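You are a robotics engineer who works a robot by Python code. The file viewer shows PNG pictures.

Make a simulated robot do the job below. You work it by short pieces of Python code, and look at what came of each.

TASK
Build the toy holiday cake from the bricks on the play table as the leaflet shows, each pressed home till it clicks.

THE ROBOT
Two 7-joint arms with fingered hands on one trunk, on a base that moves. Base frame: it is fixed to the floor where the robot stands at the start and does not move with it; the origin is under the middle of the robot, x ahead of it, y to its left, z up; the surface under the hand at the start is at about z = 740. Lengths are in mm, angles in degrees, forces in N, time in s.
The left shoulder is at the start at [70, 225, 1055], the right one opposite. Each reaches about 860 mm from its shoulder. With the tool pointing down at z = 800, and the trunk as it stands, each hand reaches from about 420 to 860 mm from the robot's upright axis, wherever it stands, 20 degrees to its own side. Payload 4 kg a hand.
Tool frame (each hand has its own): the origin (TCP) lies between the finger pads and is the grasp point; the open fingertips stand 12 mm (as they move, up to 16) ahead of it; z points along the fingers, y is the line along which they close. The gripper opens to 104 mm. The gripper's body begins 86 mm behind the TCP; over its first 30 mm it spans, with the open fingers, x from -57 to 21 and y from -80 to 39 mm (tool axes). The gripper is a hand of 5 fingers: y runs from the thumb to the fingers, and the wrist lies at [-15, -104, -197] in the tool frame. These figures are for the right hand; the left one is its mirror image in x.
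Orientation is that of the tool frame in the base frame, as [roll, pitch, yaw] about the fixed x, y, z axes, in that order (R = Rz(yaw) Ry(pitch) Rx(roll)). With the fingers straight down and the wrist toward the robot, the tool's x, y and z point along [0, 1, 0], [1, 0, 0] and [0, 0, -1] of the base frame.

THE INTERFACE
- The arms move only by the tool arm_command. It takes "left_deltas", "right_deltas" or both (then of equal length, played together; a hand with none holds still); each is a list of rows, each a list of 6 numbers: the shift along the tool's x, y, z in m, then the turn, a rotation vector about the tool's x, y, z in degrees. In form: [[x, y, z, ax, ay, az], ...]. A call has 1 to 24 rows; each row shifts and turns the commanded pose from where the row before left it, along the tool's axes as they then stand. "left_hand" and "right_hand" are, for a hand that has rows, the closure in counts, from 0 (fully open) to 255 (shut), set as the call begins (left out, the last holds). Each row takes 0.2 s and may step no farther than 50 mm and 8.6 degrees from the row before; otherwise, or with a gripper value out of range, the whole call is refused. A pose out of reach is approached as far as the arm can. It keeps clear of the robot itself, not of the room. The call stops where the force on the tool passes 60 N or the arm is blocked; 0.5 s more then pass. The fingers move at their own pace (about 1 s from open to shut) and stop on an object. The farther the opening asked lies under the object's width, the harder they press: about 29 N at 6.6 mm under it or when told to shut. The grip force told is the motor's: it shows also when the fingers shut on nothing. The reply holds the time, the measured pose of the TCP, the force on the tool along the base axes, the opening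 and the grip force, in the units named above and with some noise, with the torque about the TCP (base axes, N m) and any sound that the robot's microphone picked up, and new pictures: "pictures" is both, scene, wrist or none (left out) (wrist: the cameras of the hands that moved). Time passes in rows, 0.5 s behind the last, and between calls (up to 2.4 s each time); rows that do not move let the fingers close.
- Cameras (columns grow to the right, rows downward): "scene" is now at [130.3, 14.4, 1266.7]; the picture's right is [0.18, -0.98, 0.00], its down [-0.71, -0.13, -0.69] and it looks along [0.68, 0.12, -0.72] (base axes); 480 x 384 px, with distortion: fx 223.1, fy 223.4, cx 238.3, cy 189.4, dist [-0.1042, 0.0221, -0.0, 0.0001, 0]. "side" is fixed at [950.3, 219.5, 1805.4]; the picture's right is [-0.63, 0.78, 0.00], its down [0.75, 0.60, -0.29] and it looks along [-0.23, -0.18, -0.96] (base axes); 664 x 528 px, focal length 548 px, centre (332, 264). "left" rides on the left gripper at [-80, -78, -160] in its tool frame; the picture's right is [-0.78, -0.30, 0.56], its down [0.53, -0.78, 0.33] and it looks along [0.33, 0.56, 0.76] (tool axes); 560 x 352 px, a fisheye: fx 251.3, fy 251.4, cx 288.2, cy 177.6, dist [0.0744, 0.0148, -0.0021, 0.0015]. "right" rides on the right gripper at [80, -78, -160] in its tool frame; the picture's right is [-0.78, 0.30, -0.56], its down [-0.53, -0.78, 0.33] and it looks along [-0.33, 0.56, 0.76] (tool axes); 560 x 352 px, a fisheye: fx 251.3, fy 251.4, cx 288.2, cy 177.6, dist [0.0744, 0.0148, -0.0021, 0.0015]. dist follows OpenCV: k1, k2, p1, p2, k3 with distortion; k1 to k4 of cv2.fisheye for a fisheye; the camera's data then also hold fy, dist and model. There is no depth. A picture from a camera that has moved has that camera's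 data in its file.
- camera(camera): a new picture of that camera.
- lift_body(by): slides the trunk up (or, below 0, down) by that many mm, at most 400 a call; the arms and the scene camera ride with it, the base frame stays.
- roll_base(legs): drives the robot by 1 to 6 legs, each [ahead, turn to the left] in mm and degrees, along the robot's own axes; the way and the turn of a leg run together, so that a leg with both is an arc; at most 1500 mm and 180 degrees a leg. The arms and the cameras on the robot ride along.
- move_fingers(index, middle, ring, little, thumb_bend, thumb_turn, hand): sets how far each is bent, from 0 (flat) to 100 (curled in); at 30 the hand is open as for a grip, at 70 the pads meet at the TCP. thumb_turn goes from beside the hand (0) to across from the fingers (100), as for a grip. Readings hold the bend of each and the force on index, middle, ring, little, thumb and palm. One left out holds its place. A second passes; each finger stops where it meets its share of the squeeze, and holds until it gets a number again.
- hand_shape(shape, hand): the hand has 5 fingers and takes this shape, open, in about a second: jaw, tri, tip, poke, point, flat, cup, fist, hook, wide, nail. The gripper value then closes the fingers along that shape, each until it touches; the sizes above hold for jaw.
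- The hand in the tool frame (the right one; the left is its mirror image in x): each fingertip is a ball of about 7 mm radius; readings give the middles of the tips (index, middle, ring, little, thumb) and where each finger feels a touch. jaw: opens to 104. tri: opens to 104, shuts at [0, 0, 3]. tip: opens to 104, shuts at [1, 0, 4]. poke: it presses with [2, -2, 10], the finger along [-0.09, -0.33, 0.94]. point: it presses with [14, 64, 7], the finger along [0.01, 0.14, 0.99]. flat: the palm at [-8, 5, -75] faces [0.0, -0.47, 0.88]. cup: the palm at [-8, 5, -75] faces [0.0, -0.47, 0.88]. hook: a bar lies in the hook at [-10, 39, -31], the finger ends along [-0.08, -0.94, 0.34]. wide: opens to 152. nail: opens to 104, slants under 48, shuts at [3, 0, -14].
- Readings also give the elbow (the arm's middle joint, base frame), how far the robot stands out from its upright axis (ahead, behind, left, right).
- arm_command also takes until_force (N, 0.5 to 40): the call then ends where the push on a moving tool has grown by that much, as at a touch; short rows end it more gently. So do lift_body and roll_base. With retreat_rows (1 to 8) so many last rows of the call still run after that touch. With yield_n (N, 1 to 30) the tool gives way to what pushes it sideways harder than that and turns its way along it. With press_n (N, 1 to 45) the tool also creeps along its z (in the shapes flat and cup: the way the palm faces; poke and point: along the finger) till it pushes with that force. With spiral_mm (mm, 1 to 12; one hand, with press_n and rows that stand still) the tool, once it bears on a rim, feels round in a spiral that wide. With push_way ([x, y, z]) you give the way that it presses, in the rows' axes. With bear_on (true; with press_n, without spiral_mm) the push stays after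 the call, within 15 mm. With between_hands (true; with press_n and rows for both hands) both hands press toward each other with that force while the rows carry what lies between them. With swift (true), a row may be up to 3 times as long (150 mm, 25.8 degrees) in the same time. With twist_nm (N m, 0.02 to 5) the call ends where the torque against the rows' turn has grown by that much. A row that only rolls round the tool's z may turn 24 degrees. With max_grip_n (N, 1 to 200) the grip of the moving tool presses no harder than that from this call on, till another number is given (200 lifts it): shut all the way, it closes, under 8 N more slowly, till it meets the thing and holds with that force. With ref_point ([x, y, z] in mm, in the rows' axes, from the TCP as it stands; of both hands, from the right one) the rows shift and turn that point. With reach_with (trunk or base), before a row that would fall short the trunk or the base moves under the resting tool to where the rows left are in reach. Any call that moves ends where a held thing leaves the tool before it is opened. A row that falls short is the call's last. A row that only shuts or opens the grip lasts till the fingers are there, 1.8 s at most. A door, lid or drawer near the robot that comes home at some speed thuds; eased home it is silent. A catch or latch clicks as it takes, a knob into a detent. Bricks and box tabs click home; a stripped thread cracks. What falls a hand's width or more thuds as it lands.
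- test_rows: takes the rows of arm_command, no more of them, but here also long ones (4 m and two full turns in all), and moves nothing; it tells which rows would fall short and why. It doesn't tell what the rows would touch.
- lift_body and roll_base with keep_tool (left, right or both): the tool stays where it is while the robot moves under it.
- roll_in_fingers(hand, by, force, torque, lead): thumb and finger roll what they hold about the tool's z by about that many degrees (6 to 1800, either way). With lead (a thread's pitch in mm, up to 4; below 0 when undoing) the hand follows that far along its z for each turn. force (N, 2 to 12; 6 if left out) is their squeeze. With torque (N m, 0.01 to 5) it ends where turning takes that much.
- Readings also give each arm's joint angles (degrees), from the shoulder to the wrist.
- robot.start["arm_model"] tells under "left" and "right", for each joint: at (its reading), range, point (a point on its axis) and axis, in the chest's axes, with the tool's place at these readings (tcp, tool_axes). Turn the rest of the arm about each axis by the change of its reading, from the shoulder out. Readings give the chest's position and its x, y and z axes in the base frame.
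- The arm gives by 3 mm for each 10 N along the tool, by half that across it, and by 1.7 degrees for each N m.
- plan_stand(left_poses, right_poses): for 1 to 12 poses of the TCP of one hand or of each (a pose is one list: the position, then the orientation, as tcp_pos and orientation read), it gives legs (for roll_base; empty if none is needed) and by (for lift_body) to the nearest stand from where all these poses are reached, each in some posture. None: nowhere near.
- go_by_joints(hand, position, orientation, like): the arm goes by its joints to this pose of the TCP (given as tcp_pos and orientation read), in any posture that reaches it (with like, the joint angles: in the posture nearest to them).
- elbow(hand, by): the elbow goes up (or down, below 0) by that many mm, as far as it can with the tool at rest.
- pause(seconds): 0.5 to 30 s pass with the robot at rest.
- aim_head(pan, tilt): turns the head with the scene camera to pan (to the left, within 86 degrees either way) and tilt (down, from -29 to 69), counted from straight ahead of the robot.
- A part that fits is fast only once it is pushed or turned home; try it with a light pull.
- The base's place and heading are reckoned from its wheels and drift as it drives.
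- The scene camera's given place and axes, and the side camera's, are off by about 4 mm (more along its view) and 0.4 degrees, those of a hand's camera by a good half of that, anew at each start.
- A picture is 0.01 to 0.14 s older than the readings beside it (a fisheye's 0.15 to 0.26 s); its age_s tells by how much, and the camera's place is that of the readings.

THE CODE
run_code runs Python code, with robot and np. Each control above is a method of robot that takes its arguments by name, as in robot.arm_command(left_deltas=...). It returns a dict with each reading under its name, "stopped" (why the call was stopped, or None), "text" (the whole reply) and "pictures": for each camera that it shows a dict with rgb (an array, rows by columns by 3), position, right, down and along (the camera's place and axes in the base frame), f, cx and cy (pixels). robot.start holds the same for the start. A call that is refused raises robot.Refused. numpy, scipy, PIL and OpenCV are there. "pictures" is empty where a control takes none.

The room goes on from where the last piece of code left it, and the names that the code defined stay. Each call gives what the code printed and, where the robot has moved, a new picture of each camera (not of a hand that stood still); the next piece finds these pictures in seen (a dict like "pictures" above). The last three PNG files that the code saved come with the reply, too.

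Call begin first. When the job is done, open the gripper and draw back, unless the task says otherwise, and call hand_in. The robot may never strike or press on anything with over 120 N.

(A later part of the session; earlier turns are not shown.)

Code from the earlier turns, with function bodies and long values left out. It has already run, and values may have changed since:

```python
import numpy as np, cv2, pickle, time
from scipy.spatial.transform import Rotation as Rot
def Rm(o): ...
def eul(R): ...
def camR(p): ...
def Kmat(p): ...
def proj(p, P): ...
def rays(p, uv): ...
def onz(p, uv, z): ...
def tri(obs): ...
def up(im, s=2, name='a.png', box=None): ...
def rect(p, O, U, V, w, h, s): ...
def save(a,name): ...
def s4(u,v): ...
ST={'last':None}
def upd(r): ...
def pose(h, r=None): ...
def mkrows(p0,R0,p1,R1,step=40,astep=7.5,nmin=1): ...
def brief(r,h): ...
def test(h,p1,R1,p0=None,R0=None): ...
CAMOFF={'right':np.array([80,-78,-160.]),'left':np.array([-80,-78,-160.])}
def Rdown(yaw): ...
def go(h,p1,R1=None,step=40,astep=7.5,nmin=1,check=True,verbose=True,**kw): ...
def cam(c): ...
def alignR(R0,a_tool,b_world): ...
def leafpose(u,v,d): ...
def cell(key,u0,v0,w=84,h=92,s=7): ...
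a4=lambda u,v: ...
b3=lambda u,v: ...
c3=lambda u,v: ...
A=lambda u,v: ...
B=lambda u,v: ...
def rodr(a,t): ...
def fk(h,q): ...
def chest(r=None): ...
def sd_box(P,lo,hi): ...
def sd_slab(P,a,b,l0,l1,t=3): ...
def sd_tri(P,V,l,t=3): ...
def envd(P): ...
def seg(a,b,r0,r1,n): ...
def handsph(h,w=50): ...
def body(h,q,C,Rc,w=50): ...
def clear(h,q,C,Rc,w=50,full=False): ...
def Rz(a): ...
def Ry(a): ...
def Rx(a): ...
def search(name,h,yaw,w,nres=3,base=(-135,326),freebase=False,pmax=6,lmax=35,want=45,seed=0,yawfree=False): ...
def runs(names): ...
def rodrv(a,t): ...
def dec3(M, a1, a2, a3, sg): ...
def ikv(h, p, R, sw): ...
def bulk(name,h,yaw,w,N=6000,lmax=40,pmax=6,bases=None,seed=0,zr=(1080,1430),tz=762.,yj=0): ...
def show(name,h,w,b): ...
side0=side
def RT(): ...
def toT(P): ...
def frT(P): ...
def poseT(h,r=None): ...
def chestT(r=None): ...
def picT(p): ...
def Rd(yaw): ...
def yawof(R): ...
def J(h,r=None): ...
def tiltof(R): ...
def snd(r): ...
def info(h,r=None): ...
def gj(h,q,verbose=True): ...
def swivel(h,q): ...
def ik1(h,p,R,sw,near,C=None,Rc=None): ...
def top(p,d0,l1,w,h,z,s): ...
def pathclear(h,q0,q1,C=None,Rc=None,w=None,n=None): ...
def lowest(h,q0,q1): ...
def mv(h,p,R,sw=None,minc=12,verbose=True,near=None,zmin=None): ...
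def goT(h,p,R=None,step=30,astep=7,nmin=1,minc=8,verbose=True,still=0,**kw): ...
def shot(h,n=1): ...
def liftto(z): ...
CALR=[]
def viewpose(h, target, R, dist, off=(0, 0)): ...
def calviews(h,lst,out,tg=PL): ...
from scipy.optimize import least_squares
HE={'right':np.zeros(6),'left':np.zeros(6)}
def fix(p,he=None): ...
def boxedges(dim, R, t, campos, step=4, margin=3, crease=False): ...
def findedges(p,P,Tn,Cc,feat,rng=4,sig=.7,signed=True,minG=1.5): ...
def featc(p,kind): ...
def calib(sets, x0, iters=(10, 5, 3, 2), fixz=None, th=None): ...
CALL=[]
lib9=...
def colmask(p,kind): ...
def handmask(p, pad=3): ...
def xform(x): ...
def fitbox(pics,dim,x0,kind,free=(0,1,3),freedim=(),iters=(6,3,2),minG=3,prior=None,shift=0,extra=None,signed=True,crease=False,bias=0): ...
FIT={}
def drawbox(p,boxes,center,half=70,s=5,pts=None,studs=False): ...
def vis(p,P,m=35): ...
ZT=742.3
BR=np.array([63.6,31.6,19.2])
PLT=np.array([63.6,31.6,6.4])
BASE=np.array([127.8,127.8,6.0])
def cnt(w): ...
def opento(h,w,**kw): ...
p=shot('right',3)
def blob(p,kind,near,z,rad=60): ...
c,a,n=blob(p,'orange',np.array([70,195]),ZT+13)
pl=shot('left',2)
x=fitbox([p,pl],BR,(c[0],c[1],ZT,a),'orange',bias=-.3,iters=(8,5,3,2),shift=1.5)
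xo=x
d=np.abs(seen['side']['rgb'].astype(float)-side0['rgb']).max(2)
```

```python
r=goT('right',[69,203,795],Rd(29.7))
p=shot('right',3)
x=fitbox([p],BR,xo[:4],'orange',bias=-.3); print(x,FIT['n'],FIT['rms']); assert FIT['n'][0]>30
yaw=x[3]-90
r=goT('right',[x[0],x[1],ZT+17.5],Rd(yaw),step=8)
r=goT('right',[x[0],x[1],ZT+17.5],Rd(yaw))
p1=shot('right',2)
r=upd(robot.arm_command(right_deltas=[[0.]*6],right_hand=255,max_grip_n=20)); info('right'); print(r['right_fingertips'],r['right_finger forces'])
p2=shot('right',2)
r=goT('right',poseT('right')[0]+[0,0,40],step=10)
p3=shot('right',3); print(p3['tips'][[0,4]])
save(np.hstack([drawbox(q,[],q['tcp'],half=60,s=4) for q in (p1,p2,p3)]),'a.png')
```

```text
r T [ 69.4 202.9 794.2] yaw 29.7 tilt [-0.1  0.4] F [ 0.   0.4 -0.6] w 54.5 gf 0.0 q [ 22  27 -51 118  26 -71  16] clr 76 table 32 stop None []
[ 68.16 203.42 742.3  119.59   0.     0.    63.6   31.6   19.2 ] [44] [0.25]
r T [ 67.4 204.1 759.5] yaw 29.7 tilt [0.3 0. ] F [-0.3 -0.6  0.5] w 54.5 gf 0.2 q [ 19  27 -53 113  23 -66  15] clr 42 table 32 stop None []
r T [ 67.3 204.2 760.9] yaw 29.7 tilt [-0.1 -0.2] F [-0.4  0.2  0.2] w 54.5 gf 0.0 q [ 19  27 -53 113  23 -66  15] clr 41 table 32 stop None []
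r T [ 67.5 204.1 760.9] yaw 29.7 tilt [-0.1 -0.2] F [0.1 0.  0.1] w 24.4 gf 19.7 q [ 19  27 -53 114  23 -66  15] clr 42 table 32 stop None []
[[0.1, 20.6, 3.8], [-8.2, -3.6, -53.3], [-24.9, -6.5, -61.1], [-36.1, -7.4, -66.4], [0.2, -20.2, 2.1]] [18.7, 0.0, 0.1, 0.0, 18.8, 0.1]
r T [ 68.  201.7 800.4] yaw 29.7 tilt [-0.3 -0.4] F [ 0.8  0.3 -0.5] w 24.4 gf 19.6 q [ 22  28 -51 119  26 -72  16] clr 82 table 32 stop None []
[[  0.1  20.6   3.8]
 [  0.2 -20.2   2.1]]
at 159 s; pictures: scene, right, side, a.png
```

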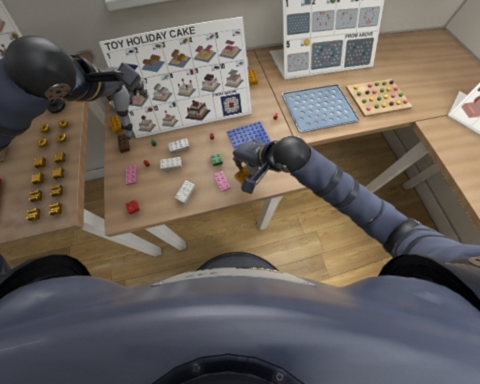

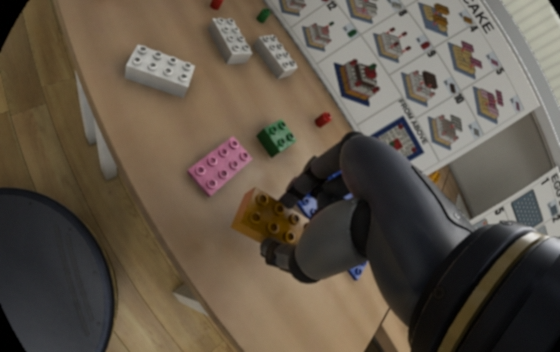

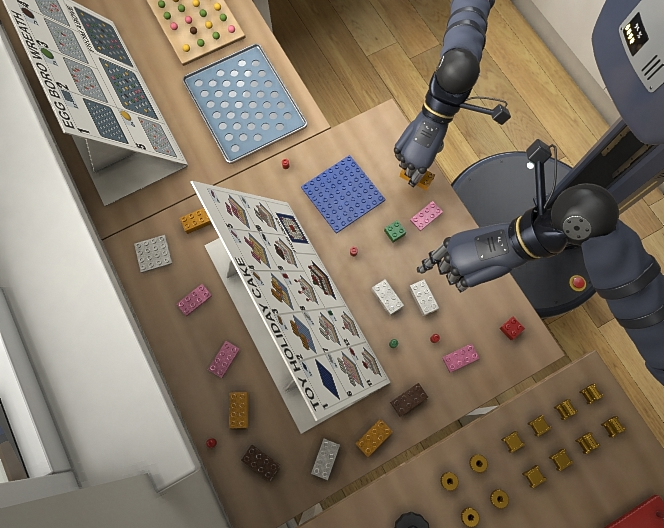

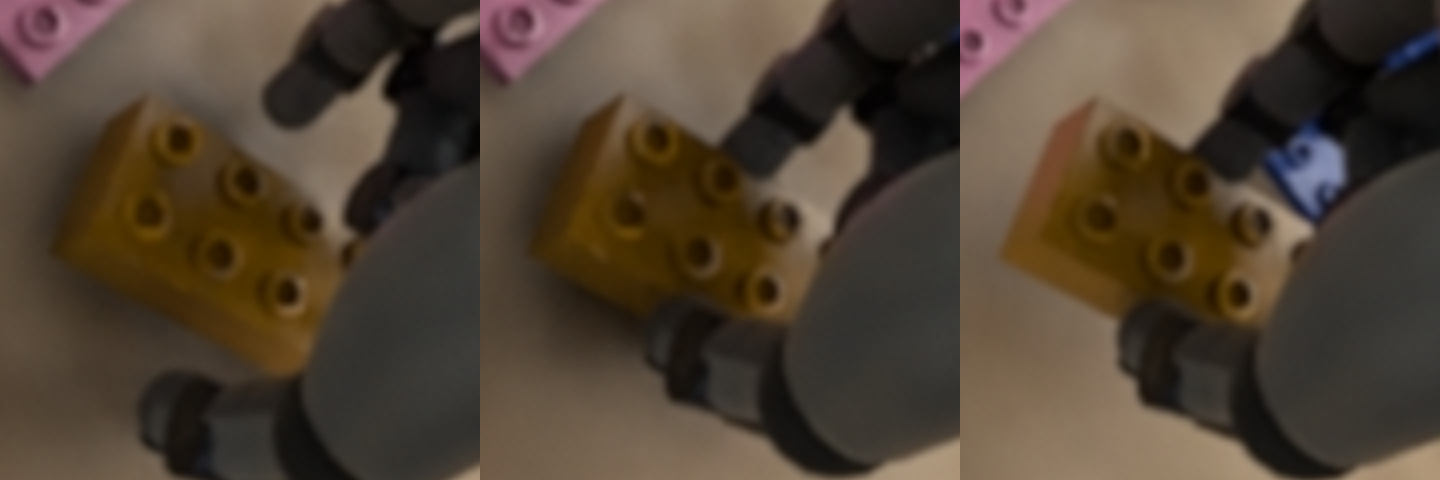

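```python
lib10 = r'''
def target(xb,X,Y,z):   # X,Y in studs from the plate's corner
    return np.r_[(xb[:3]+Rz(xb[3])@np.array([(Y-4)*16,-(X-4)*16,0]))[:2],z]
def inhand(p,x):
    R,t=xform(x); return p['Rt'].T@R, p['Rt'].T@(t-p['tcp'])
def heldx(H,tcp,Rt,dim):
    R=Rt@H[0]; t=tcp+Rt@H[1]; e=Rot.from_matrix(R).as_euler('xyz',degrees=True)
    return np.r_[t,e[2],e[0],e[1],dim]
def tcpfor(H,t,yaw):
    Rt=Rz(yaw)@H[0].T; return np.array(t)-Rt@H[1],Rt
'''
open('lib10.py','w').write(lib10); exec(lib10)
H=inhand(p2,x); print(H)
x3=heldx(H,p3['tcp'],p3['Rt'],BR); print(x3)
x3f=fitbox([p3],BR,x3[:6],'orange',bias=-.3); print(x3f,FIT['n'],FIT['rms'])
xb=np.array([208.,146,ZT,7.2,0,0,*BASE])
t,Rt=tcpfor(H,target(xb,3,2,ZT+6+4.5+12),xb[3]+90); print(t,yawof(Rt),tiltof(Rt))
r=goT('right',t+[0,0,20],Rt); r=goT('right',t,Rt)
p=shot('right',3)
xb1=fitbox([p],BASE,xb[:4],'blue',minG=6); print(xb1,FIT['n'],FIT['rms']); e1=FIT['obs'][0][2]
xh=heldx(H,p['tcp'],p['Rt'],BR); xh1=fitbox([p],BR,xh[:6],'orange',bias=-.3); print(xh,xh1,FIT['n'],FIT['rms'])
print('target',target(xb1,3,2,0))
save(drawbox(p,[(xb1,(255,255,0)),(xh1,(0,255,255))],xh[:3]+[15,0,0],half=110,s=5,pts=np.vstack([e1,FIT['obs'][0][2]])),'a.png')
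```

```text
(array([[ 1.,  0., -0.],
       [ 0., -1.,  0.],
       [-0., -0., -1.]]), array([-0.88,  0.34, 18.6 ]))
[ 68.73 201.11 781.3  119.59  -0.1    0.2   63.6   31.6   19.2 ]
[ 68.42 201.74 781.3  121.05  -0.1    0.2   63.6   31.6   19.2 ] [21] [0.18]
[173.76 158.75 783.4 ] 7.268762377435695 [-0.1 -0.2]
r T [174.1 161.4 804.2] yaw 7.2 tilt [0.  0.1] F [ 0.4 -0.6  0.3] w 24.4 gf 19.4 q [ 29  18 -45 102  17 -75  27] clr 85 table 32 stop None []
r T [172.3 157.2 781.9] yaw 7.2 tilt [-0.1  0. ] F [-0.1 -0.6 -0.4] w 24.4 gf 20.0 q [ 27  18 -45  99  16 -72  27] clr 63 table 32 stop None []
[209.81 146.47 742.3    6.78   0.     0.   127.8  127.8    6.  ] [80] [0.28]
[172.9  156.79 763.7   97.09   0.    -0.2   63.6   31.6   19.2 ] [173.97 159.27 763.7   96.59   0.    -0.2   63.6   31.6   19.2 ] [15] [0.44]
target [176.14 158.58   0.  ]
at 161 s; pictures: scene, right, side, a.png
```

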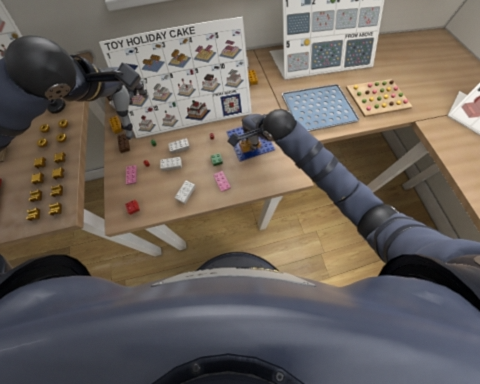

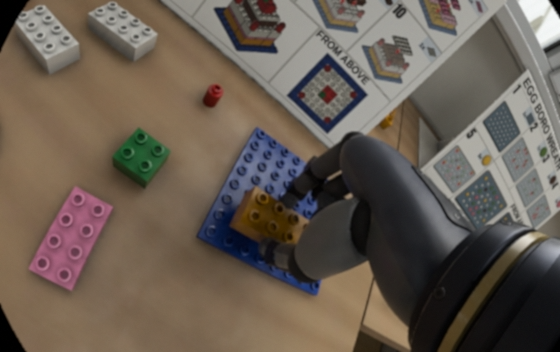

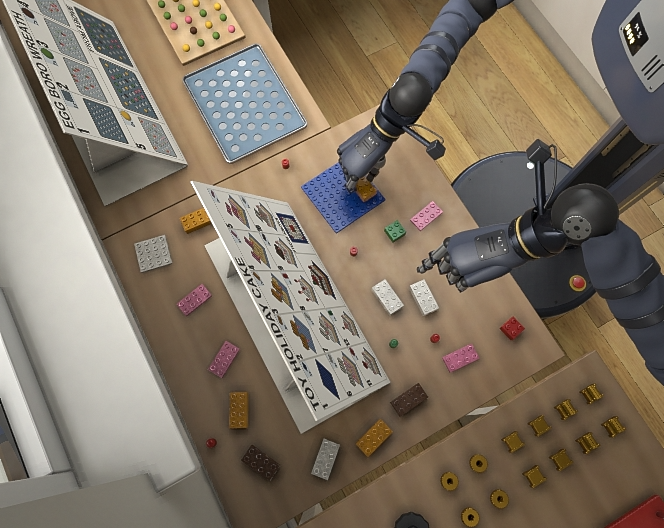

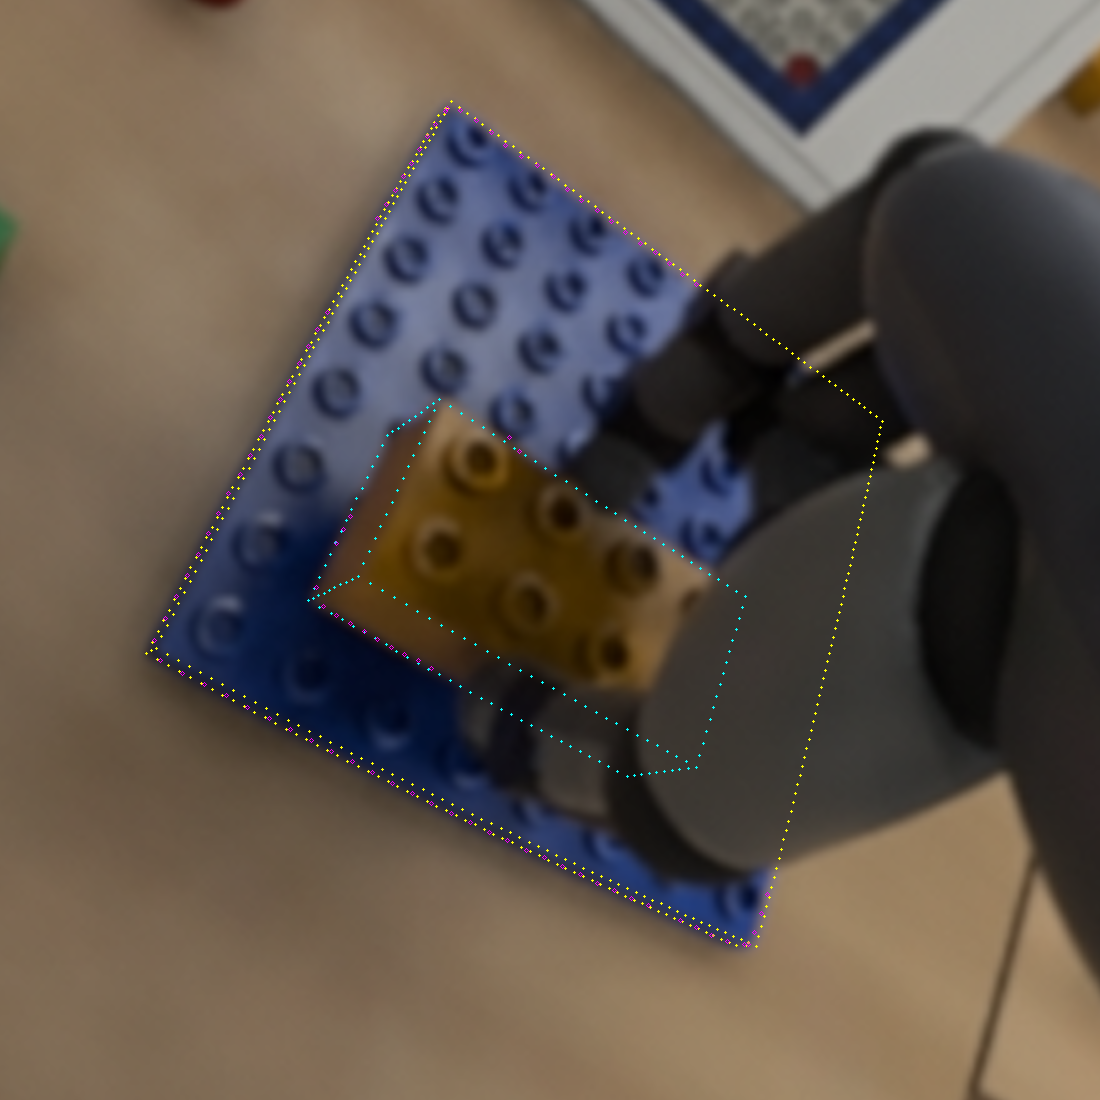

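```python
lib11 = r'''
OTH={'left':'right','right':'left'}
CAX={h:np.array([[-.777,.297*s,-.556*s],[-.535*s,-.777,.332],[-.333*s,.556,.761]]).T for h,s in (('right',1),('left',-1))}
for h in CAX:
    U_,_,V_=np.linalg.svd(CAX[h]); CAX[h]=U_@V_
def bodynow(h,q=None,w=None):
    C,Rc=chestT(); return body(h,J(h) if q is None else q,C,Rc,w or max(ST['last'][h+'_grip_width'],20))
def ssd(A,B): return (np.linalg.norm(A[:,None,:3]-B[None,:,:3],axis=2)-A[:,None,3]-B[None,:,3]).min()
def trunkd(A):
    C,Rc=chestT(); X=(A[:,:3]-C)@Rc
    return (np.minimum(sd_box(X,[-120,-170,-300],[165,170,90]),sd_box(X,[-70,-100,90],[170,100,330]))-A[:,3])[4:].min()
def obssearch(h,tg,others,az=(60,140),el=(30,50),dist=(150,200),N=3000,seed=0,zmin=800,minc=22,near=None,cake=None):
    rng=np.random.default_rng(seed); s=1 if h=='left' else -1; tg=np.array(tg,float)
    A=np.radians(rng.uniform(*az,N)); E=np.radians(rng.uniform(*el,N)); D=rng.uniform(*dist,N)
    v=np.c_[np.cos(E)*np.cos(A),np.cos(E)*np.sin(A),np.sin(E)]; cp=tg+v*D[:,None]
    ox=np.radians(rng.uniform(20,38,N))*s; oy=np.radians(rng.uniform(-16,10,N)); th=np.hypot(ox,oy)
    dt=np.c_[ox/th*np.sin(th),oy/th*np.sin(th),np.cos(th)]@CAX[h].T
    def fr(a,b):
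        b=b-a*(a*b).sum(1)[:,None]; b/=np.linalg.norm(b,axis=1)[:,None]; return np.stack([a,b,np.cross(a,b)],2)
    R=fr(-v,rng.normal(size=(N,3)))@np.swapaxes(fr(dt,np.tile([0,1.,0],(N,1))),1,2)
    P=cp-R@CAMOFF[h]; C,Rc=chestT(); sw=rng.uniform(25,110,N)
    out,_,_=ikv(h,(P-C)@Rc,Rc.T@R,sw); q0=J(h) if near is None else near; best=[]
    for Q,mg in out:
        for i in np.where((mg>8)&(P[:,2]>zmin)&(np.abs(Q-q0).max(1)<110))[0]:
            B=body(h,Q[i],C,Rc,20); c=(envd(B[:,:3])-B[:,3:]); c[:,-1]-=25
            if cake is not None: c=np.c_[c,sd_box(B[:,:3],*cake)-B[:,3]]
            c=min(c.min(),min(ssd(B,o) for o in others)-10,trunkd(B))
            if c<minc: continue
            best.append((min(c,45)-.1*np.abs(Q[i]-q0).max()-.25*D[i],c,Q[i],P[i],R[i],sw[i],np.degrees([A[i],E[i]]),D[i]))
    best.sort(key=lambda b:-b[0]); return best
def jointpath_ok(h,q0,q1,others,cake=None,w=20):
    C,Rc=chestT(); n=int(max(3,np.abs(q1-q0).max()/3)); m=1e9
    for s in np.linspace(0,1,n+1):
        B=body(h,q0+(q1-q0)*s,C,Rc,w); c=envd(B[:,:3])-B[:,3:]; c[:,-1]-=25
        if cake is not None: c=np.c_[c,sd_box(B[:,:3],*cake)-B[:,3]]
        m=min(m,c.min(),min(ssd(B,o) for o in others)-10,trunkd(B)+10)
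    return m
def gjsteps(h,q1,maxd=25,verbose=True):
    q0=J(h); n=int(np.ceil(np.abs(q1-q0).max()/maxd))
    for i in range(1,n+1): r=gj(h,q0+(q1-q0)*i/n,verbose and i==n)
    return r
'''
open('lib11.py','w').write(lib11); exec(lib11)
r=opento('left',10)
C,Rc=chestT()
oth=[bodynow('right')]+[bodynow('right',ik1('right',target(xb,X,Y,z),Rd(7),55,J('right'))[0],50) for X,Y,z in ((3,2,765),(5,6,765),(3,2,830))]
for az in ((70,110),(110,150),(150,190)):
    b=obssearch('left',[195,155,760],oth,az=az,N=6000,dist=(160,230))
    print(az,len(b))
    for k in b[:3]: print('  c %.0f'%k[1],np.round(k[2]),np.round(k[3]),np.round(k[6]),round(k[7]),'path %.0f'%jointpath_ok('left',J('left'),k[2],oth[:1]))
```

```text
(70, 110) 7
  c 26 [ 67.  31. -96.  82.  17. -15.  31.] [318. 211. 827.] [106.  45.] 199 path 23
  c 34 [ 32.  15. -29.  79.  54. -51. -49.] [302. 220. 824.] [102.  46.] 230 path 34
  c 29 [  80.   33. -116.   87.  -10.  -16.   94.] [295. 238. 820.] [109.  48.] 228 path 19
(110, 150) 16
  c 28 [ 44.  36. -78.  94. -41. -25.  77.] [273. 226. 827.] [127.  31.] 198 path 12
  c 22 [ 22.  15. -32.  89.  23. -30. -25.] [303. 229. 815.] [119.  38.] 185 path 21
  c 24 [  74.   32. -112.   89.  -28.  -28.   83.] [303. 215. 834.] [117.  39.] 192 path -3
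(150, 190) 0
at 164 s; pictures: scene, left, side
```

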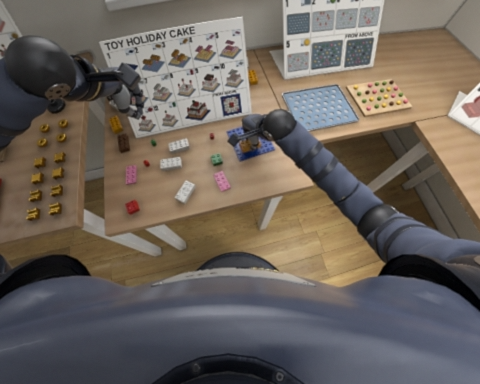

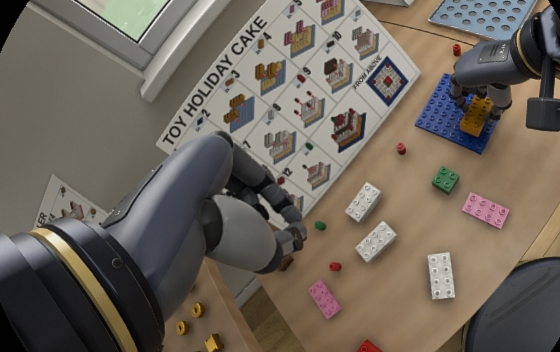

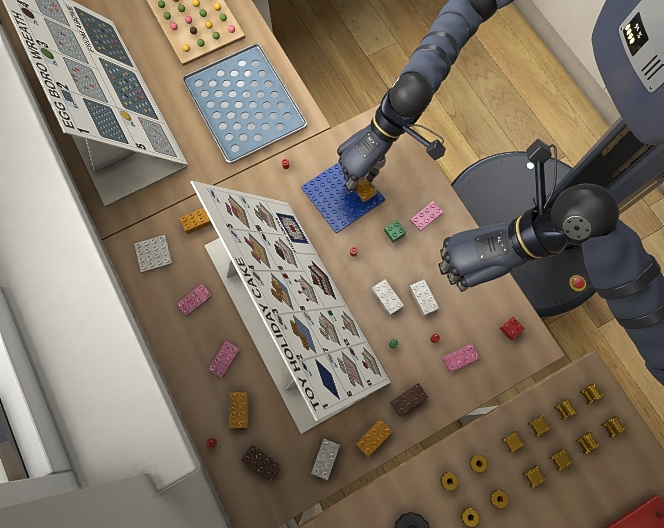

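```python
b=obssearch('left',[195,155,760],oth,az=(90,130),el=(30,50),N=15000,dist=(215,255),minc=33,zmin=815)
b=[k for k in b if jointpath_ok('left',J('left'),k[2],oth[:1])>30]
for k in b[:5]: print('  c %.0f'%k[1],np.round(k[2]),np.round(k[3]),np.round(k[6]),round(k[7]),lowest('left',J('left'),k[2]))
QOBS=b[0][2]
gjsteps('left',QOBS)
pl=shot('left',3); p=shot('right',3)
xbl=fitbox([pl],BASE,xb[:4],'blue',minG=6); print(xbl,FIT['n'],FIT['rms']); e1=FIT['obs'][0][2]
xh=heldx(H,p['tcp'],p['Rt'],BR); xh1=fitbox([pl],BR,xh[:6],'orange',bias=-.3); print(xh,xh1,FIT['n'],FIT['rms'])
print('target',target(xbl,3,2,0))
save(drawbox(pl,[(xbl,(255,255,0)),(xh1,(0,255,255))],xh[:3]+[15,0,0],half=100,s=5,pts=np.vstack([e1,FIT['obs'][0][2]])),'a.png')
```

```text
c 45 [ 36.  38. -61.  97.  -3. -17.  20.] [287. 251. 857.] [116.  32.] 230 857.2028182381192
  c 43 [ 68.  35. -95.  83.  66. -11. -12.] [304. 227. 837.] [102.  44.] 238 837.246115696296
  c 51 [ 48.  42. -73.  96.  18. -20.  22.] [290. 267. 843.] [112.  38.] 250 843.2612452063208
  c 43 [  64.   39. -100.   85.   90.   15.  -42.] [300. 238. 837.] [106.  30.] 229 837.1115336456555
  c 42 [ 36.  41. -65. 102.  -7. -26.  39.] [260. 267. 835.] [123.  33.] 243 835.1692927694332
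l T [287.7 251.9 856. ] yaw -82.1 tilt [-36.7  33.9] F [ 0.5  0.1 -1. ] w 9.6 gf 0.0 q [ 35  38 -60  98  -2 -17  18] clr 48 lstuff 8 stop None []
[208.81 140.76 742.3    6.93   0.     0.   127.8  127.8    6.  ] [84] [0.65]
[173.27 157.48 763.5   97.09   0.    -0.2   63.6   31.6   19.2 ] [173.11 156.76 763.5   98.36   0.    -0.2   63.6   31.6   19.2 ] [54] [0.45]
target [175.11 152.78   0.  ]
at 168 s; pictures: scene, left, side, a.png
```

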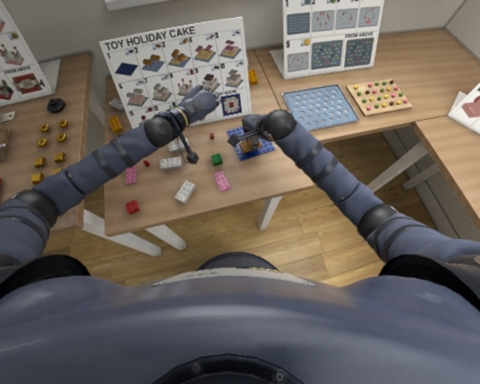

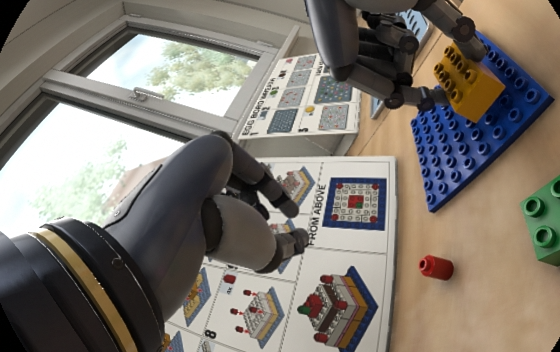

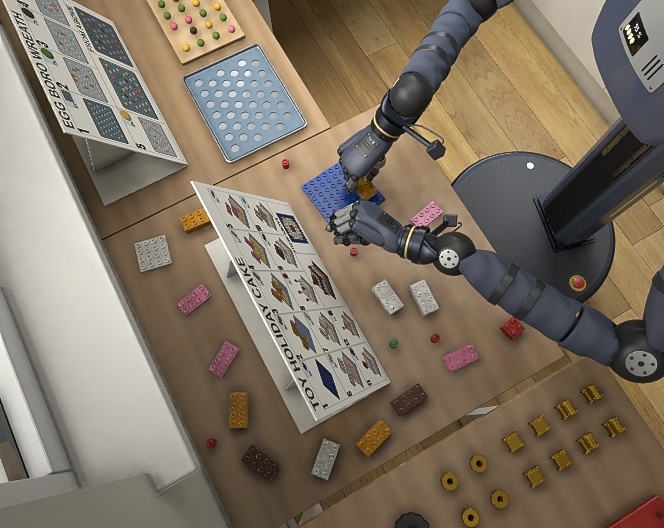

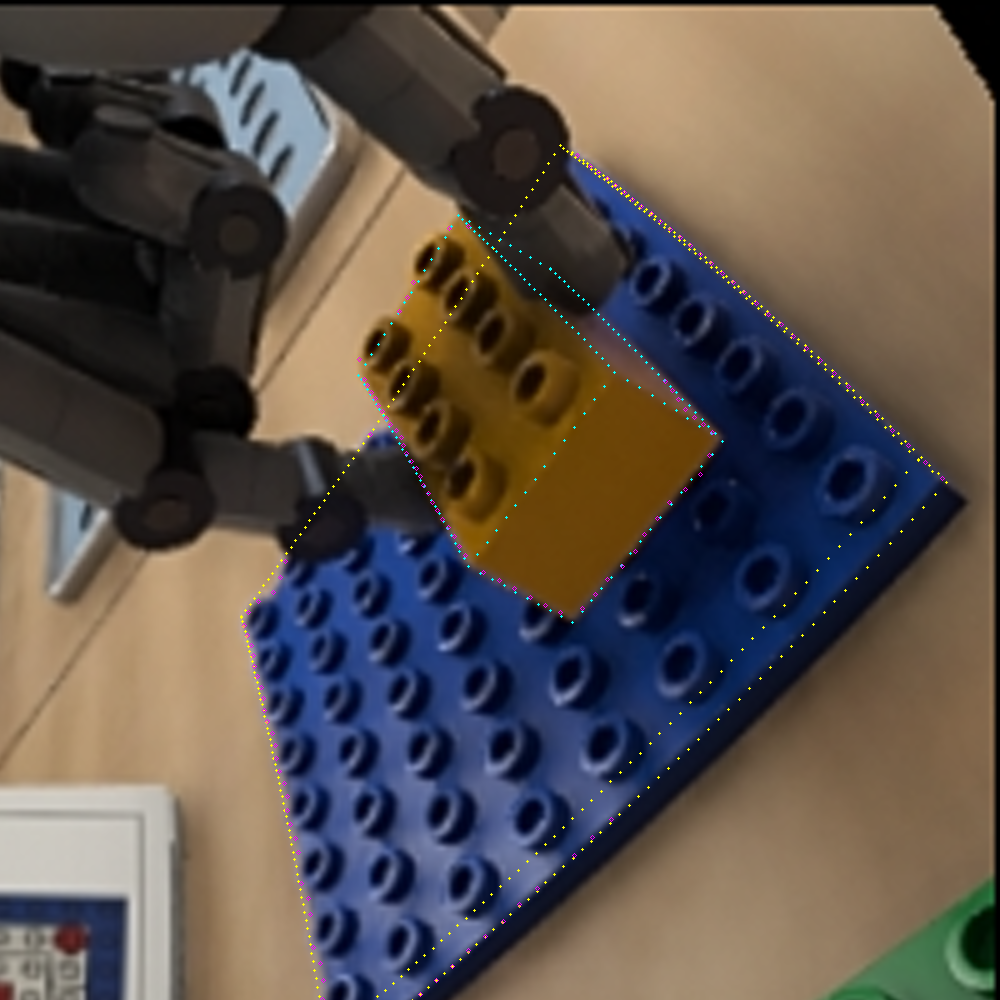

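```python
lib12 = r'''
from scipy.optimize import minimize
from scipy.ndimage import gaussian_filter
SD=dict(ro=4.7,ri=3.0,h=4.2,gap=.3,rr=7.8)
def part(nx,ny,h,x,round_=False): return dict(nx=nx,ny=ny,h=h,x=np.r_[np.array(x,float),np.zeros(6-len(x))],round=round_)
def pdim(m): return np.array([m['nx']*16-SD['gap'],m['ny']*16-SD['gap'],m['h']])
def studs(m): return np.array([[(i-(m['nx']-1)/2)*16,(j-(m['ny']-1)/2)*16,m['h']] for i in range(m['nx']) for j in range(m['ny'])])
def circ(c,r,a): return c+r*np.c_[np.cos(a),np.sin(a),0*a], np.c_[-np.sin(a),np.cos(a),0*a]
def cyl(c0,r,h,cam,n,ri=None,nv=2):
    a0=np.arctan2(cam[1]-c0[1],cam[0]-c0[0]); a=a0+np.arange(n)*2*np.pi/n; O=[circ(c0+[0,0,h],r,a)]
    if ri: O.append(circ(c0+[0,0,h],ri,a[::2]))
    if np.hypot(*(cam-c0)[:2])>.3*(cam[2]-c0[2]):
        O.append(circ(c0,r,a0+np.linspace(-1.3,1.3,max(3,n//2-1))))
        for s in (-1,1):
            e=c0+r*np.array([np.cos(a0+s*np.pi/2),np.sin(a0+s*np.pi/2),0]); zz=(np.arange(nv)+.5)/nv*h
            O.append((e+np.outer(zz,[0,0,1]),np.tile([0,0,1.],(nv,1))))
    return O
def samples(m,campos,usestuds=True):
    R,t=xform(m['x']); cam=R.T@(campos-t); dim=pdim(m)
    if m['round']: O=cyl(np.zeros(3),SD['rr'],m['h'],cam,28,nv=10)
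    else:
        U,Tn,K=boxedges(dim,R,t,campos,step=1.5,margin=1.2,crease=True); O=[(U*dim,Tn)]
    nb=sum(len(o[0]) for o in O)
    if usestuds:
        for c in studs(m): O+=cyl(c,SD['ro'],SD['h'],cam,12,SD['ri'],nv=1)
    P=np.vstack([o[0] for o in O]); W=np.ones(len(P)); W[nb:]=.6
    return P,np.vstack([o[1] for o in O]),W
def occl(P,campos,parts,sph=None):
    D=campos-P; L=np.linalg.norm(D,axis=1); D=D/L[:,None]; hid=np.zeros(len(P),bool)
    for m in parts:
        R,t=xform(m['x']); o=(P-t)@R; d=D@R; d=np.where(abs(d)<1e-9,1e-9,d); dim=pdim(m)*([.85,.85,1] if m['round'] else 1)
        lo=np.r_[-dim[:2]/2,0]+.35; hi=np.r_[dim[:2]/2,dim[2]]-.35
        t1=(lo-o)/d; t2=(hi-o)/d; tn=np.minimum(t1,t2).max(1); tf=np.maximum(t1,t2).min(1)
        hid|=(tf>np.maximum(tn,0))
        S=studs(m)
        for hz in (.35,.8):
            s=(m['h']+SD['h']*hz-o[:,2])/d[:,2]; X=o+d*s[:,None]; k=(s>.3)&(abs(X[:,0])<dim[0]/2)&(abs(X[:,1])<dim[1]/2)
            if k.any(): hid[k]|=np.linalg.norm(X[k,None,:2]-S[None,:,:2],axis=2).min(1)<SD['ro']-.35
    if sph is not None and len(sph):
        V=sph[None,:,:3]-P[:,None]; s=np.clip((V*D[:,None]).sum(2),0,L[:,None]-5)
        hid|=(np.linalg.norm(V-s[...,None]*D[:,None],axis=2)<sph[None,:,3]).any(1)
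    return hid
def handocc(h,own=False,r=None):
    r=r or ST['last']; p,R=poseT(h,r); tp=np.array(r[h+'_fingertips']); s=1 if h=='right' else -1
    i,t=tp[0],tp[4]; k1=i+[0,14,-14]; k2=np.array([6*s,i[1]+18,-38]); t1=t+[0,-11,-18]
    S=[seg(i,k1,8,10,4),seg(k1,k2,10,10,4),seg(t,t1,8,11,4),seg(t1,[0,t[1]-10,-48],11,12,4)]
    if not own:
        Hs=handsph(h,abs(i[1]-t[1])-14); S.append(Hs[(Hs[:,2]<-44)])
    S=np.vstack(S); S[:,:3]=S[:,:3]@R.T+p
    return S
def look(h,n=3):
    p=shot(h,n); p['sph']=np.vstack([handocc(k,own=(k==h)) for k in ('left','right')]); return fix(p)
def grads(p,sig):
    G=p.setdefault('G',{})
    if sig not in G:
        a=np.sqrt(p['rgb'].astype(np.float32)+8)*16
        G[sig]=np.dstack([gaussian_filter(a,(sig,sig,0),order=(0,1,0)),gaussian_filter(a,(sig,sig,0),order=(1,0,0))])*np.float32(sig)
    return G[sig]
def samp(G,q):
    x=np.clip(q[:,0],0,G.shape[1]-1.001); y=np.clip(q[:,1],0,G.shape[0]-1.001); i=x.astype(int); j=y.astype(int); a=(x-i)[:,None]; b=(y-j)[:,None]
    return (G[j,i]*(1-a)+G[j,i+1]*a)*(1-b)+(G[j+1,i]*(1-a)+G[j+1,i+1]*a)*b
def gradsU(p,sig):
    G=p.setdefault('G',{})
    if ('u',sig) not in G:
        g=grads(p,sig); G['u',sig]=np.dstack([cv2.resize(g[...,k:k+3].copy(),None,fx=3,fy=3,interpolation=cv2.INTER_CUBIC) for k in (0,3)])
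    return G['u',sig]
def prep(p,ms,scene,usestuds=True):
    PP=[];TT=[];WW=[]
    for m in ms:
        P,Tn,W=samples(m,p['position'],usestuds); R,t=xform(m['x']); PP.append(P@R.T+t); TT.append(Tn@R.T); WW.append(W)
    P=np.vstack(PP);Tn=np.vstack(TT);W=np.concatenate(WW)
    q=proj(p,P); Hh,Ww=p['rgb'].shape[:2]; ok=(q[:,0]>5)&(q[:,0]<Ww-6)&(q[:,1]>5)&(q[:,1]<Hh-6)
    ok&=~occl(P,p['position'],list(ms)+[s for s in scene if not any(s is m for m in ms)],p.get('sph'))
    if 'tips' in p:
        hm=p.setdefault('hm',handmask(p,0)); qi=np.clip(np.round(q).astype(int),0,[Ww-1,Hh-1]); ok&=~hm[qi[:,1],qi[:,0]]&(np.hypot(q[:,0]-p['cx'],q[:,1]-p['cy'])<285)
    P,Tn,W,q=P[ok],Tn[ok],W[ok],q[ok]
    if len(P)==0: return P,np.zeros((0,2)),W
    tq=proj(p,P+Tn*.2)-q; ln=np.linalg.norm(tq,axis=1); tq/=ln[:,None]+1e-9
    return P,np.c_[-tq[:,1],tq[:,0]],W*np.clip(ln/np.median(ln),.2,1.2)
def delta(v,c):   # v: dx,dy,dz,yaw,rx,ry about c
    R=Rz(v[3])@Ry(v[5])@Rx(v[4]); return R,c+v[:3]-R@c
def applyd(ms,v,c):
    Rg,tg=delta(v,c); out=[]
    for m in ms:
        R,t=xform(m['x']); e=Rot.from_matrix(Rg@R).as_euler('xyz',degrees=True); e[2]=m['x'][3]+(e[2]-m['x'][3]+180)%360-180
        out.append(dict(m,x=np.r_[Rg@t+tg,e[2],e[0],e[1]]))
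    return out
def score(p,P,n,W,sig):
    g=samp(gradsU(p,sig),proj(p,P)*3+1); gn=g[:,:3]*n[:,:1]+g[:,3:]*n[:,1:]; gt=g[:,:3]*n[:,1:]-g[:,3:]*n[:,:1]
    a=np.sqrt((gn**2).sum(1)); b=np.sqrt((gt**2).sum(1))
    return (W*(np.log1p(a/4)-.6*np.log1p(b/4))).sum()
def fitp(pics,ms,scene=(),free=(0,1,3),grid=0,sigs=(1.2,.7),prior=None,usestuds=True,gyaw=0):
    one=isinstance(ms,dict); ms0=[ms] if one else list(ms); scene=[s for s in scene if not any(s is m for m in ms0)]
    c=ms0[0]['x'][:3]+[0,0,ms0[0]['h']]; free=list(free); v=np.zeros(6); size=max(max(m['nx'] for m in ms0)*8,8)
    sc=np.array([1,1,1,57/size,57/size,57/size])
    for it,sig in enumerate(sigs):
        cur=applyd(ms0,v,c); D=[prep(p,cur,scene,usestuds) for p in pics]; Rg,tg=delta(v,c); D=[((P-tg)@Rg,n,W) for P,n,W in D]
        tw=sum(d[2].sum() for d in D)+1e-6
        def f(u):
            w=v.copy(); w[free]=u*sc[free]; R,t=delta(w,c)
            return -sum(score(p,P@R.T+t,n,W,sig) for p,(P,n,W) in zip(pics,D) if len(P))/tw+(sum((w[i]/s)**2 for i,s in prior.items())*.01 if prior else 0)
        u0=v[free]/sc[free]
        if grid and it==0:
            g=np.arange(-grid,grid+.01,1.25); cand=[]
            for a in g:
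                for b in g:
                    for y in ([0] if not gyaw else np.arange(-gyaw,gyaw+.1,3)):
                        u=u0.copy(); u[0]+=a; u[1]+=b
                        if y: u[free.index(3)]+=y/sc[3]
                        cand.append((f(u),u))
            u0=min(cand,key=lambda k:k[0])[1]
        s=minimize(f,u0,method='Nelder-Mead',options=dict(initial_simplex=np.vstack([u0,u0+np.eye(len(u0))*(.8 if it==0 else .4)]),xatol=.02,fatol=1e-4,maxfev=700))
        v[free]=s.x*sc[free]
    out=applyd(ms0,v,c); FIT.update(v=v.copy(),s=round(-s.fun,2),n=[len(d[0]) for d in D])
    return out[0] if one else out
def draw(p,ms,center,scene=(),half=70,s=5,upright=True,plain=False):
    c=proj(p,center)[0]; ang=0
    if upright:
        u=proj(p,np.array(center)+[0,0,10])[0]-c; ang=np.arctan2(u[0],-u[1])
    A=s*np.array([[np.cos(ang),np.sin(ang)],[-np.sin(ang),np.cos(ang)]]); M=np.c_[A,half*s-A@c]
    im=cv2.warpAffine(p['rgb'],M,(2*half*s,2*half*s),flags=cv2.INTER_CUBIC)
    im=((im/255.)**.75*255).astype(np.uint8)
    if not plain:
      for k,m in enumerate(ms):
        P,n,W=prep(p,[m],list(ms)+list(scene))
        if len(P):
            for q in proj(p,P)@A.T+M[:,2]: cv2.circle(im,(int(round(q[0])),int(round(q[1]))),1,[(255,255,0),(0,255,255),(255,0,255),(0,255,0)][k%4],-1)
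    return im
'''
open('lib12.py','w').write(lib12); exec(lib12)
pl=look('left'); p=look('right')
mb=part(8,8,6.0,[208,146,ZT,7.2]); mh=part(4,2,19.2,xh[:6])
t=time.time()
mbl=fitp([pl],mb,[mh],free=(0,1,3,2),grid=3); print(mbl['x'],FIT['s'],FIT['n'],time.time()-t)
mhl=fitp([pl],mh,[mb],free=(0,1,3,2,4,5),grid=3); print(mhl['x'],FIT['s'],FIT['n'])
mbr=fitp([p],mb,[mh],free=(0,1,3,2),grid=3); print(mbr['x'],FIT['s'],FIT['n'])
mhr=fitp([p],mh,[mb],free=(0,1,3),grid=3); print(mhr['x'],FIT['s'],FIT['n'])
save(draw(pl,[mbl,mhl],xh[:3]+[25,0,0],half=95,s=6),'a.png'); save(draw(p,[mbr,mhr],xh[:3]+[15,10,0],half=80,s=6),'b.png')
```

```text
[208.32 145.03 740.95   7.11   0.     0.  ] 1.42 [1390] 7.064488410949707
[172.69 156.64 762.86  96.26   0.89  -0.48] 1.29 [345]
[209.28 146.64 741.6    6.62   0.     0.  ] 1.05 [953]
[173.72 158.56 763.5   95.55   0.    -0.2 ] 0.98 [226]
at 169 s; pictures: scene, side, a.png, b.png
```

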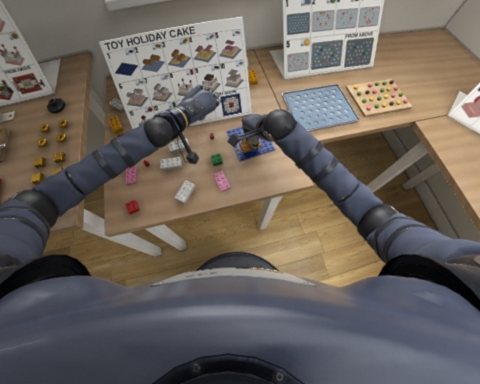

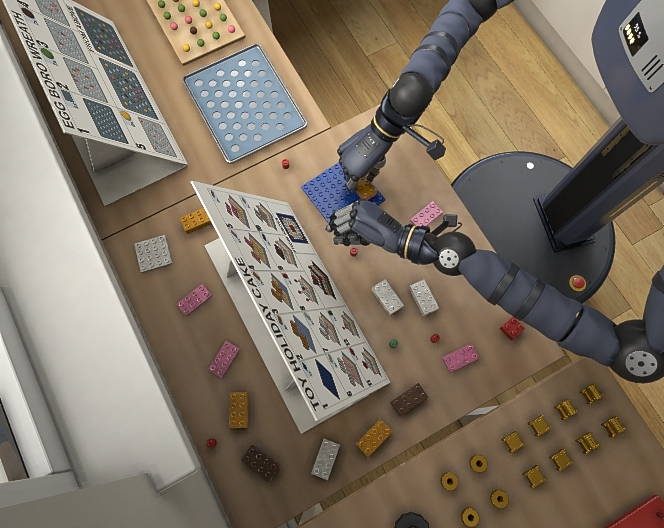

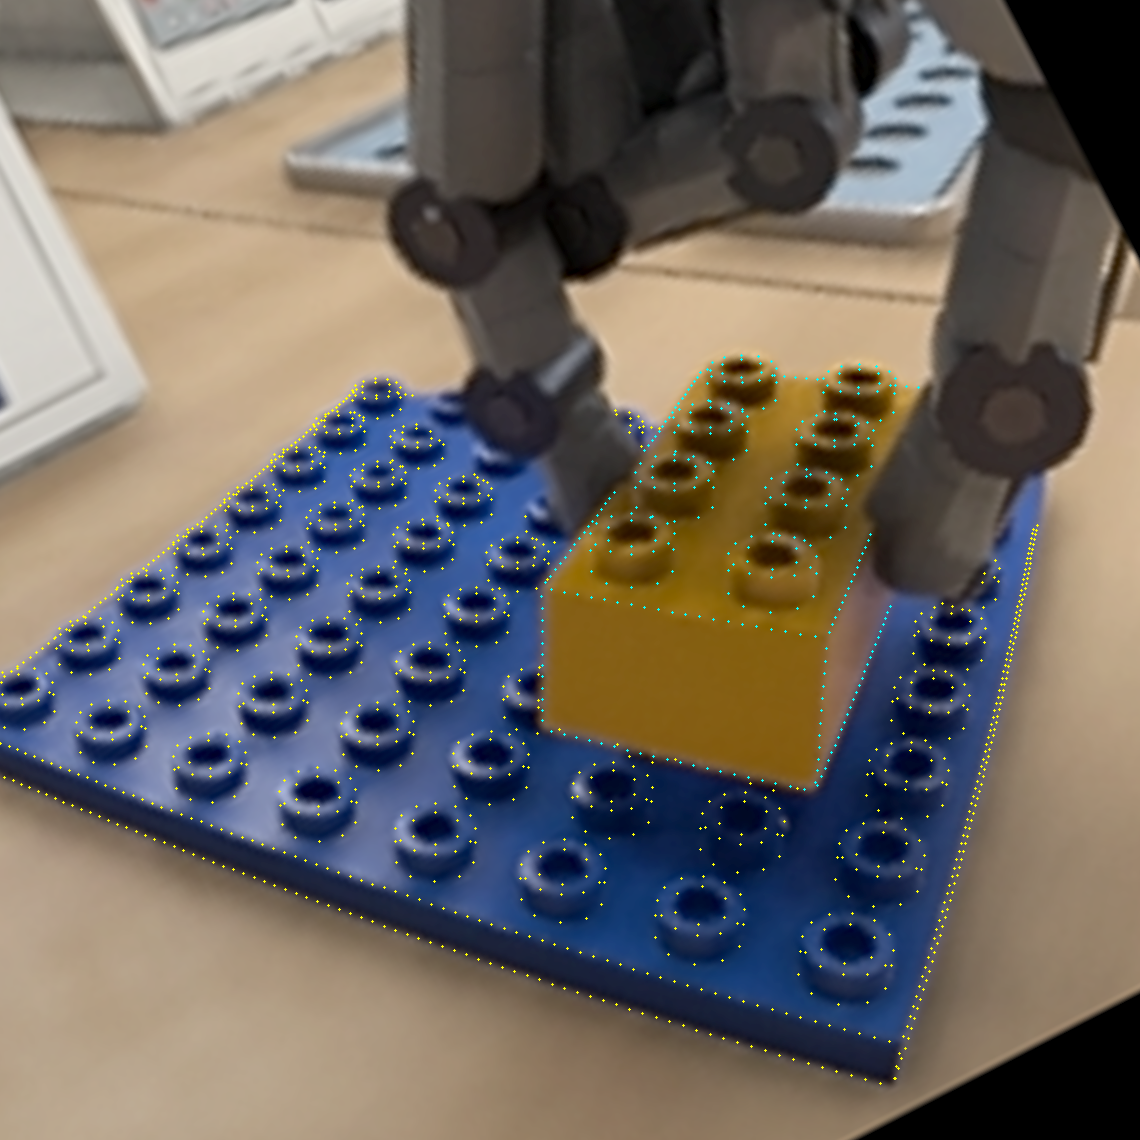

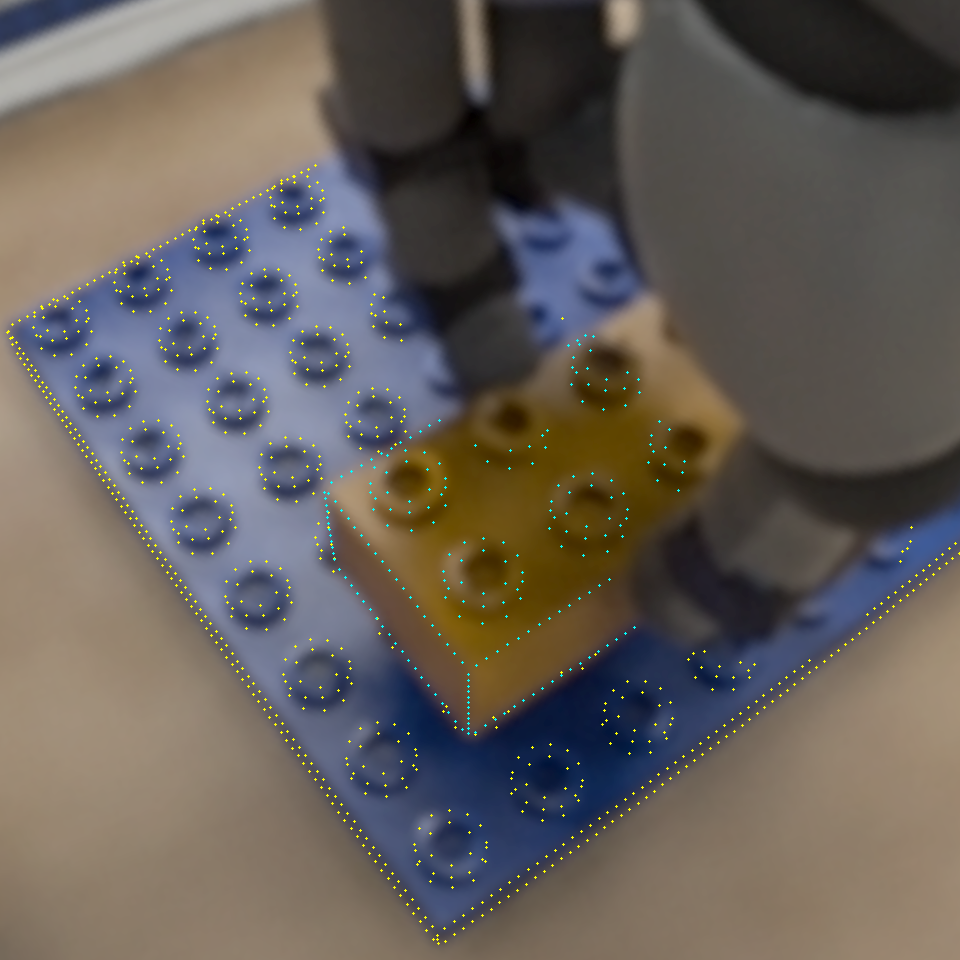

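```python
def sc_all(pp,ms,scene):
    P,n,W=prep(pp,ms,scene); return score(pp,P,n,W,.7)/W.sum()
for it in range(2):
    for key,vals in (('ro',np.arange(4.2,5.3,.15)),('ri',np.arange(2.2,3.7,.2)),('h',np.arange(3,5,.2))):
        ss=[]
        for v in vals:
            SD[key]=v; ss.append(sc_all(pl,[mbl,mhl],[]))
        SD[key]=vals[int(np.argmax(ss))]; print(key,round(SD[key],2),np.round(ss,2))
    vals=np.arange(4.5,7.5,.3); ss=[]
    for v in vals:
        m=dict(mbl,h=v,x=mbl['x']+[0,0,mbl['h']-v,0,0,0]); ss.append(sc_all(pl,[m],[mhl]))
    v=vals[int(np.argmax(ss))]; print('thick',v,np.round(ss,3)); mbl=dict(mbl,h=v,x=mbl['x']+[0,0,mbl['h']-v,0,0,0])
    mbl=fitp([pl],mbl,[mhl],free=(0,1,3,2,4,5),sigs=(.7,),prior={4:.5,5:.5}); mhl=fitp([pl],mhl,[mbl],free=(0,1,3,2,4,5),sigs=(.7,)); print(mbl['x'],mhl['x'])
```

```text
ro 4.65 [1.35 1.38 1.39 1.39 1.39 1.38 1.37 1.34]
ri 2.2 [1.43 1.43 1.42 1.41 1.39 1.37 1.34 1.32]
h 4.2 [1.23 1.26 1.3  1.35 1.39 1.42 1.43 1.42 1.37 1.3 ]
thick 5.999999999999999 [1.35 1.39 1.42 1.44 1.46 1.46 1.45 1.44 1.41 1.39]
[208.22 145.02 741.08   6.93  -0.2    0.29] [172.76 156.71 762.83  96.45   0.62  -0.57]
ro 4.65 [1.4  1.42 1.44 1.44 1.44 1.43 1.41 1.39]
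ri 2.2 [1.44 1.44 1.44 1.43 1.41 1.38 1.35 1.33]
h 4.2 [1.24 1.26 1.3  1.35 1.4  1.43 1.44 1.43 1.39 1.32]
thick 5.699999999999999 [1.38 1.42 1.45 1.47 1.48 1.48 1.47 1.45 1.43 1.4 ]
[208.16 145.1  741.47   6.83  -0.29   0.4 ] [172.76 156.69 762.81  96.45   0.62  -0.57]
at 169 s; pictures: none, as the robot has not moved
```

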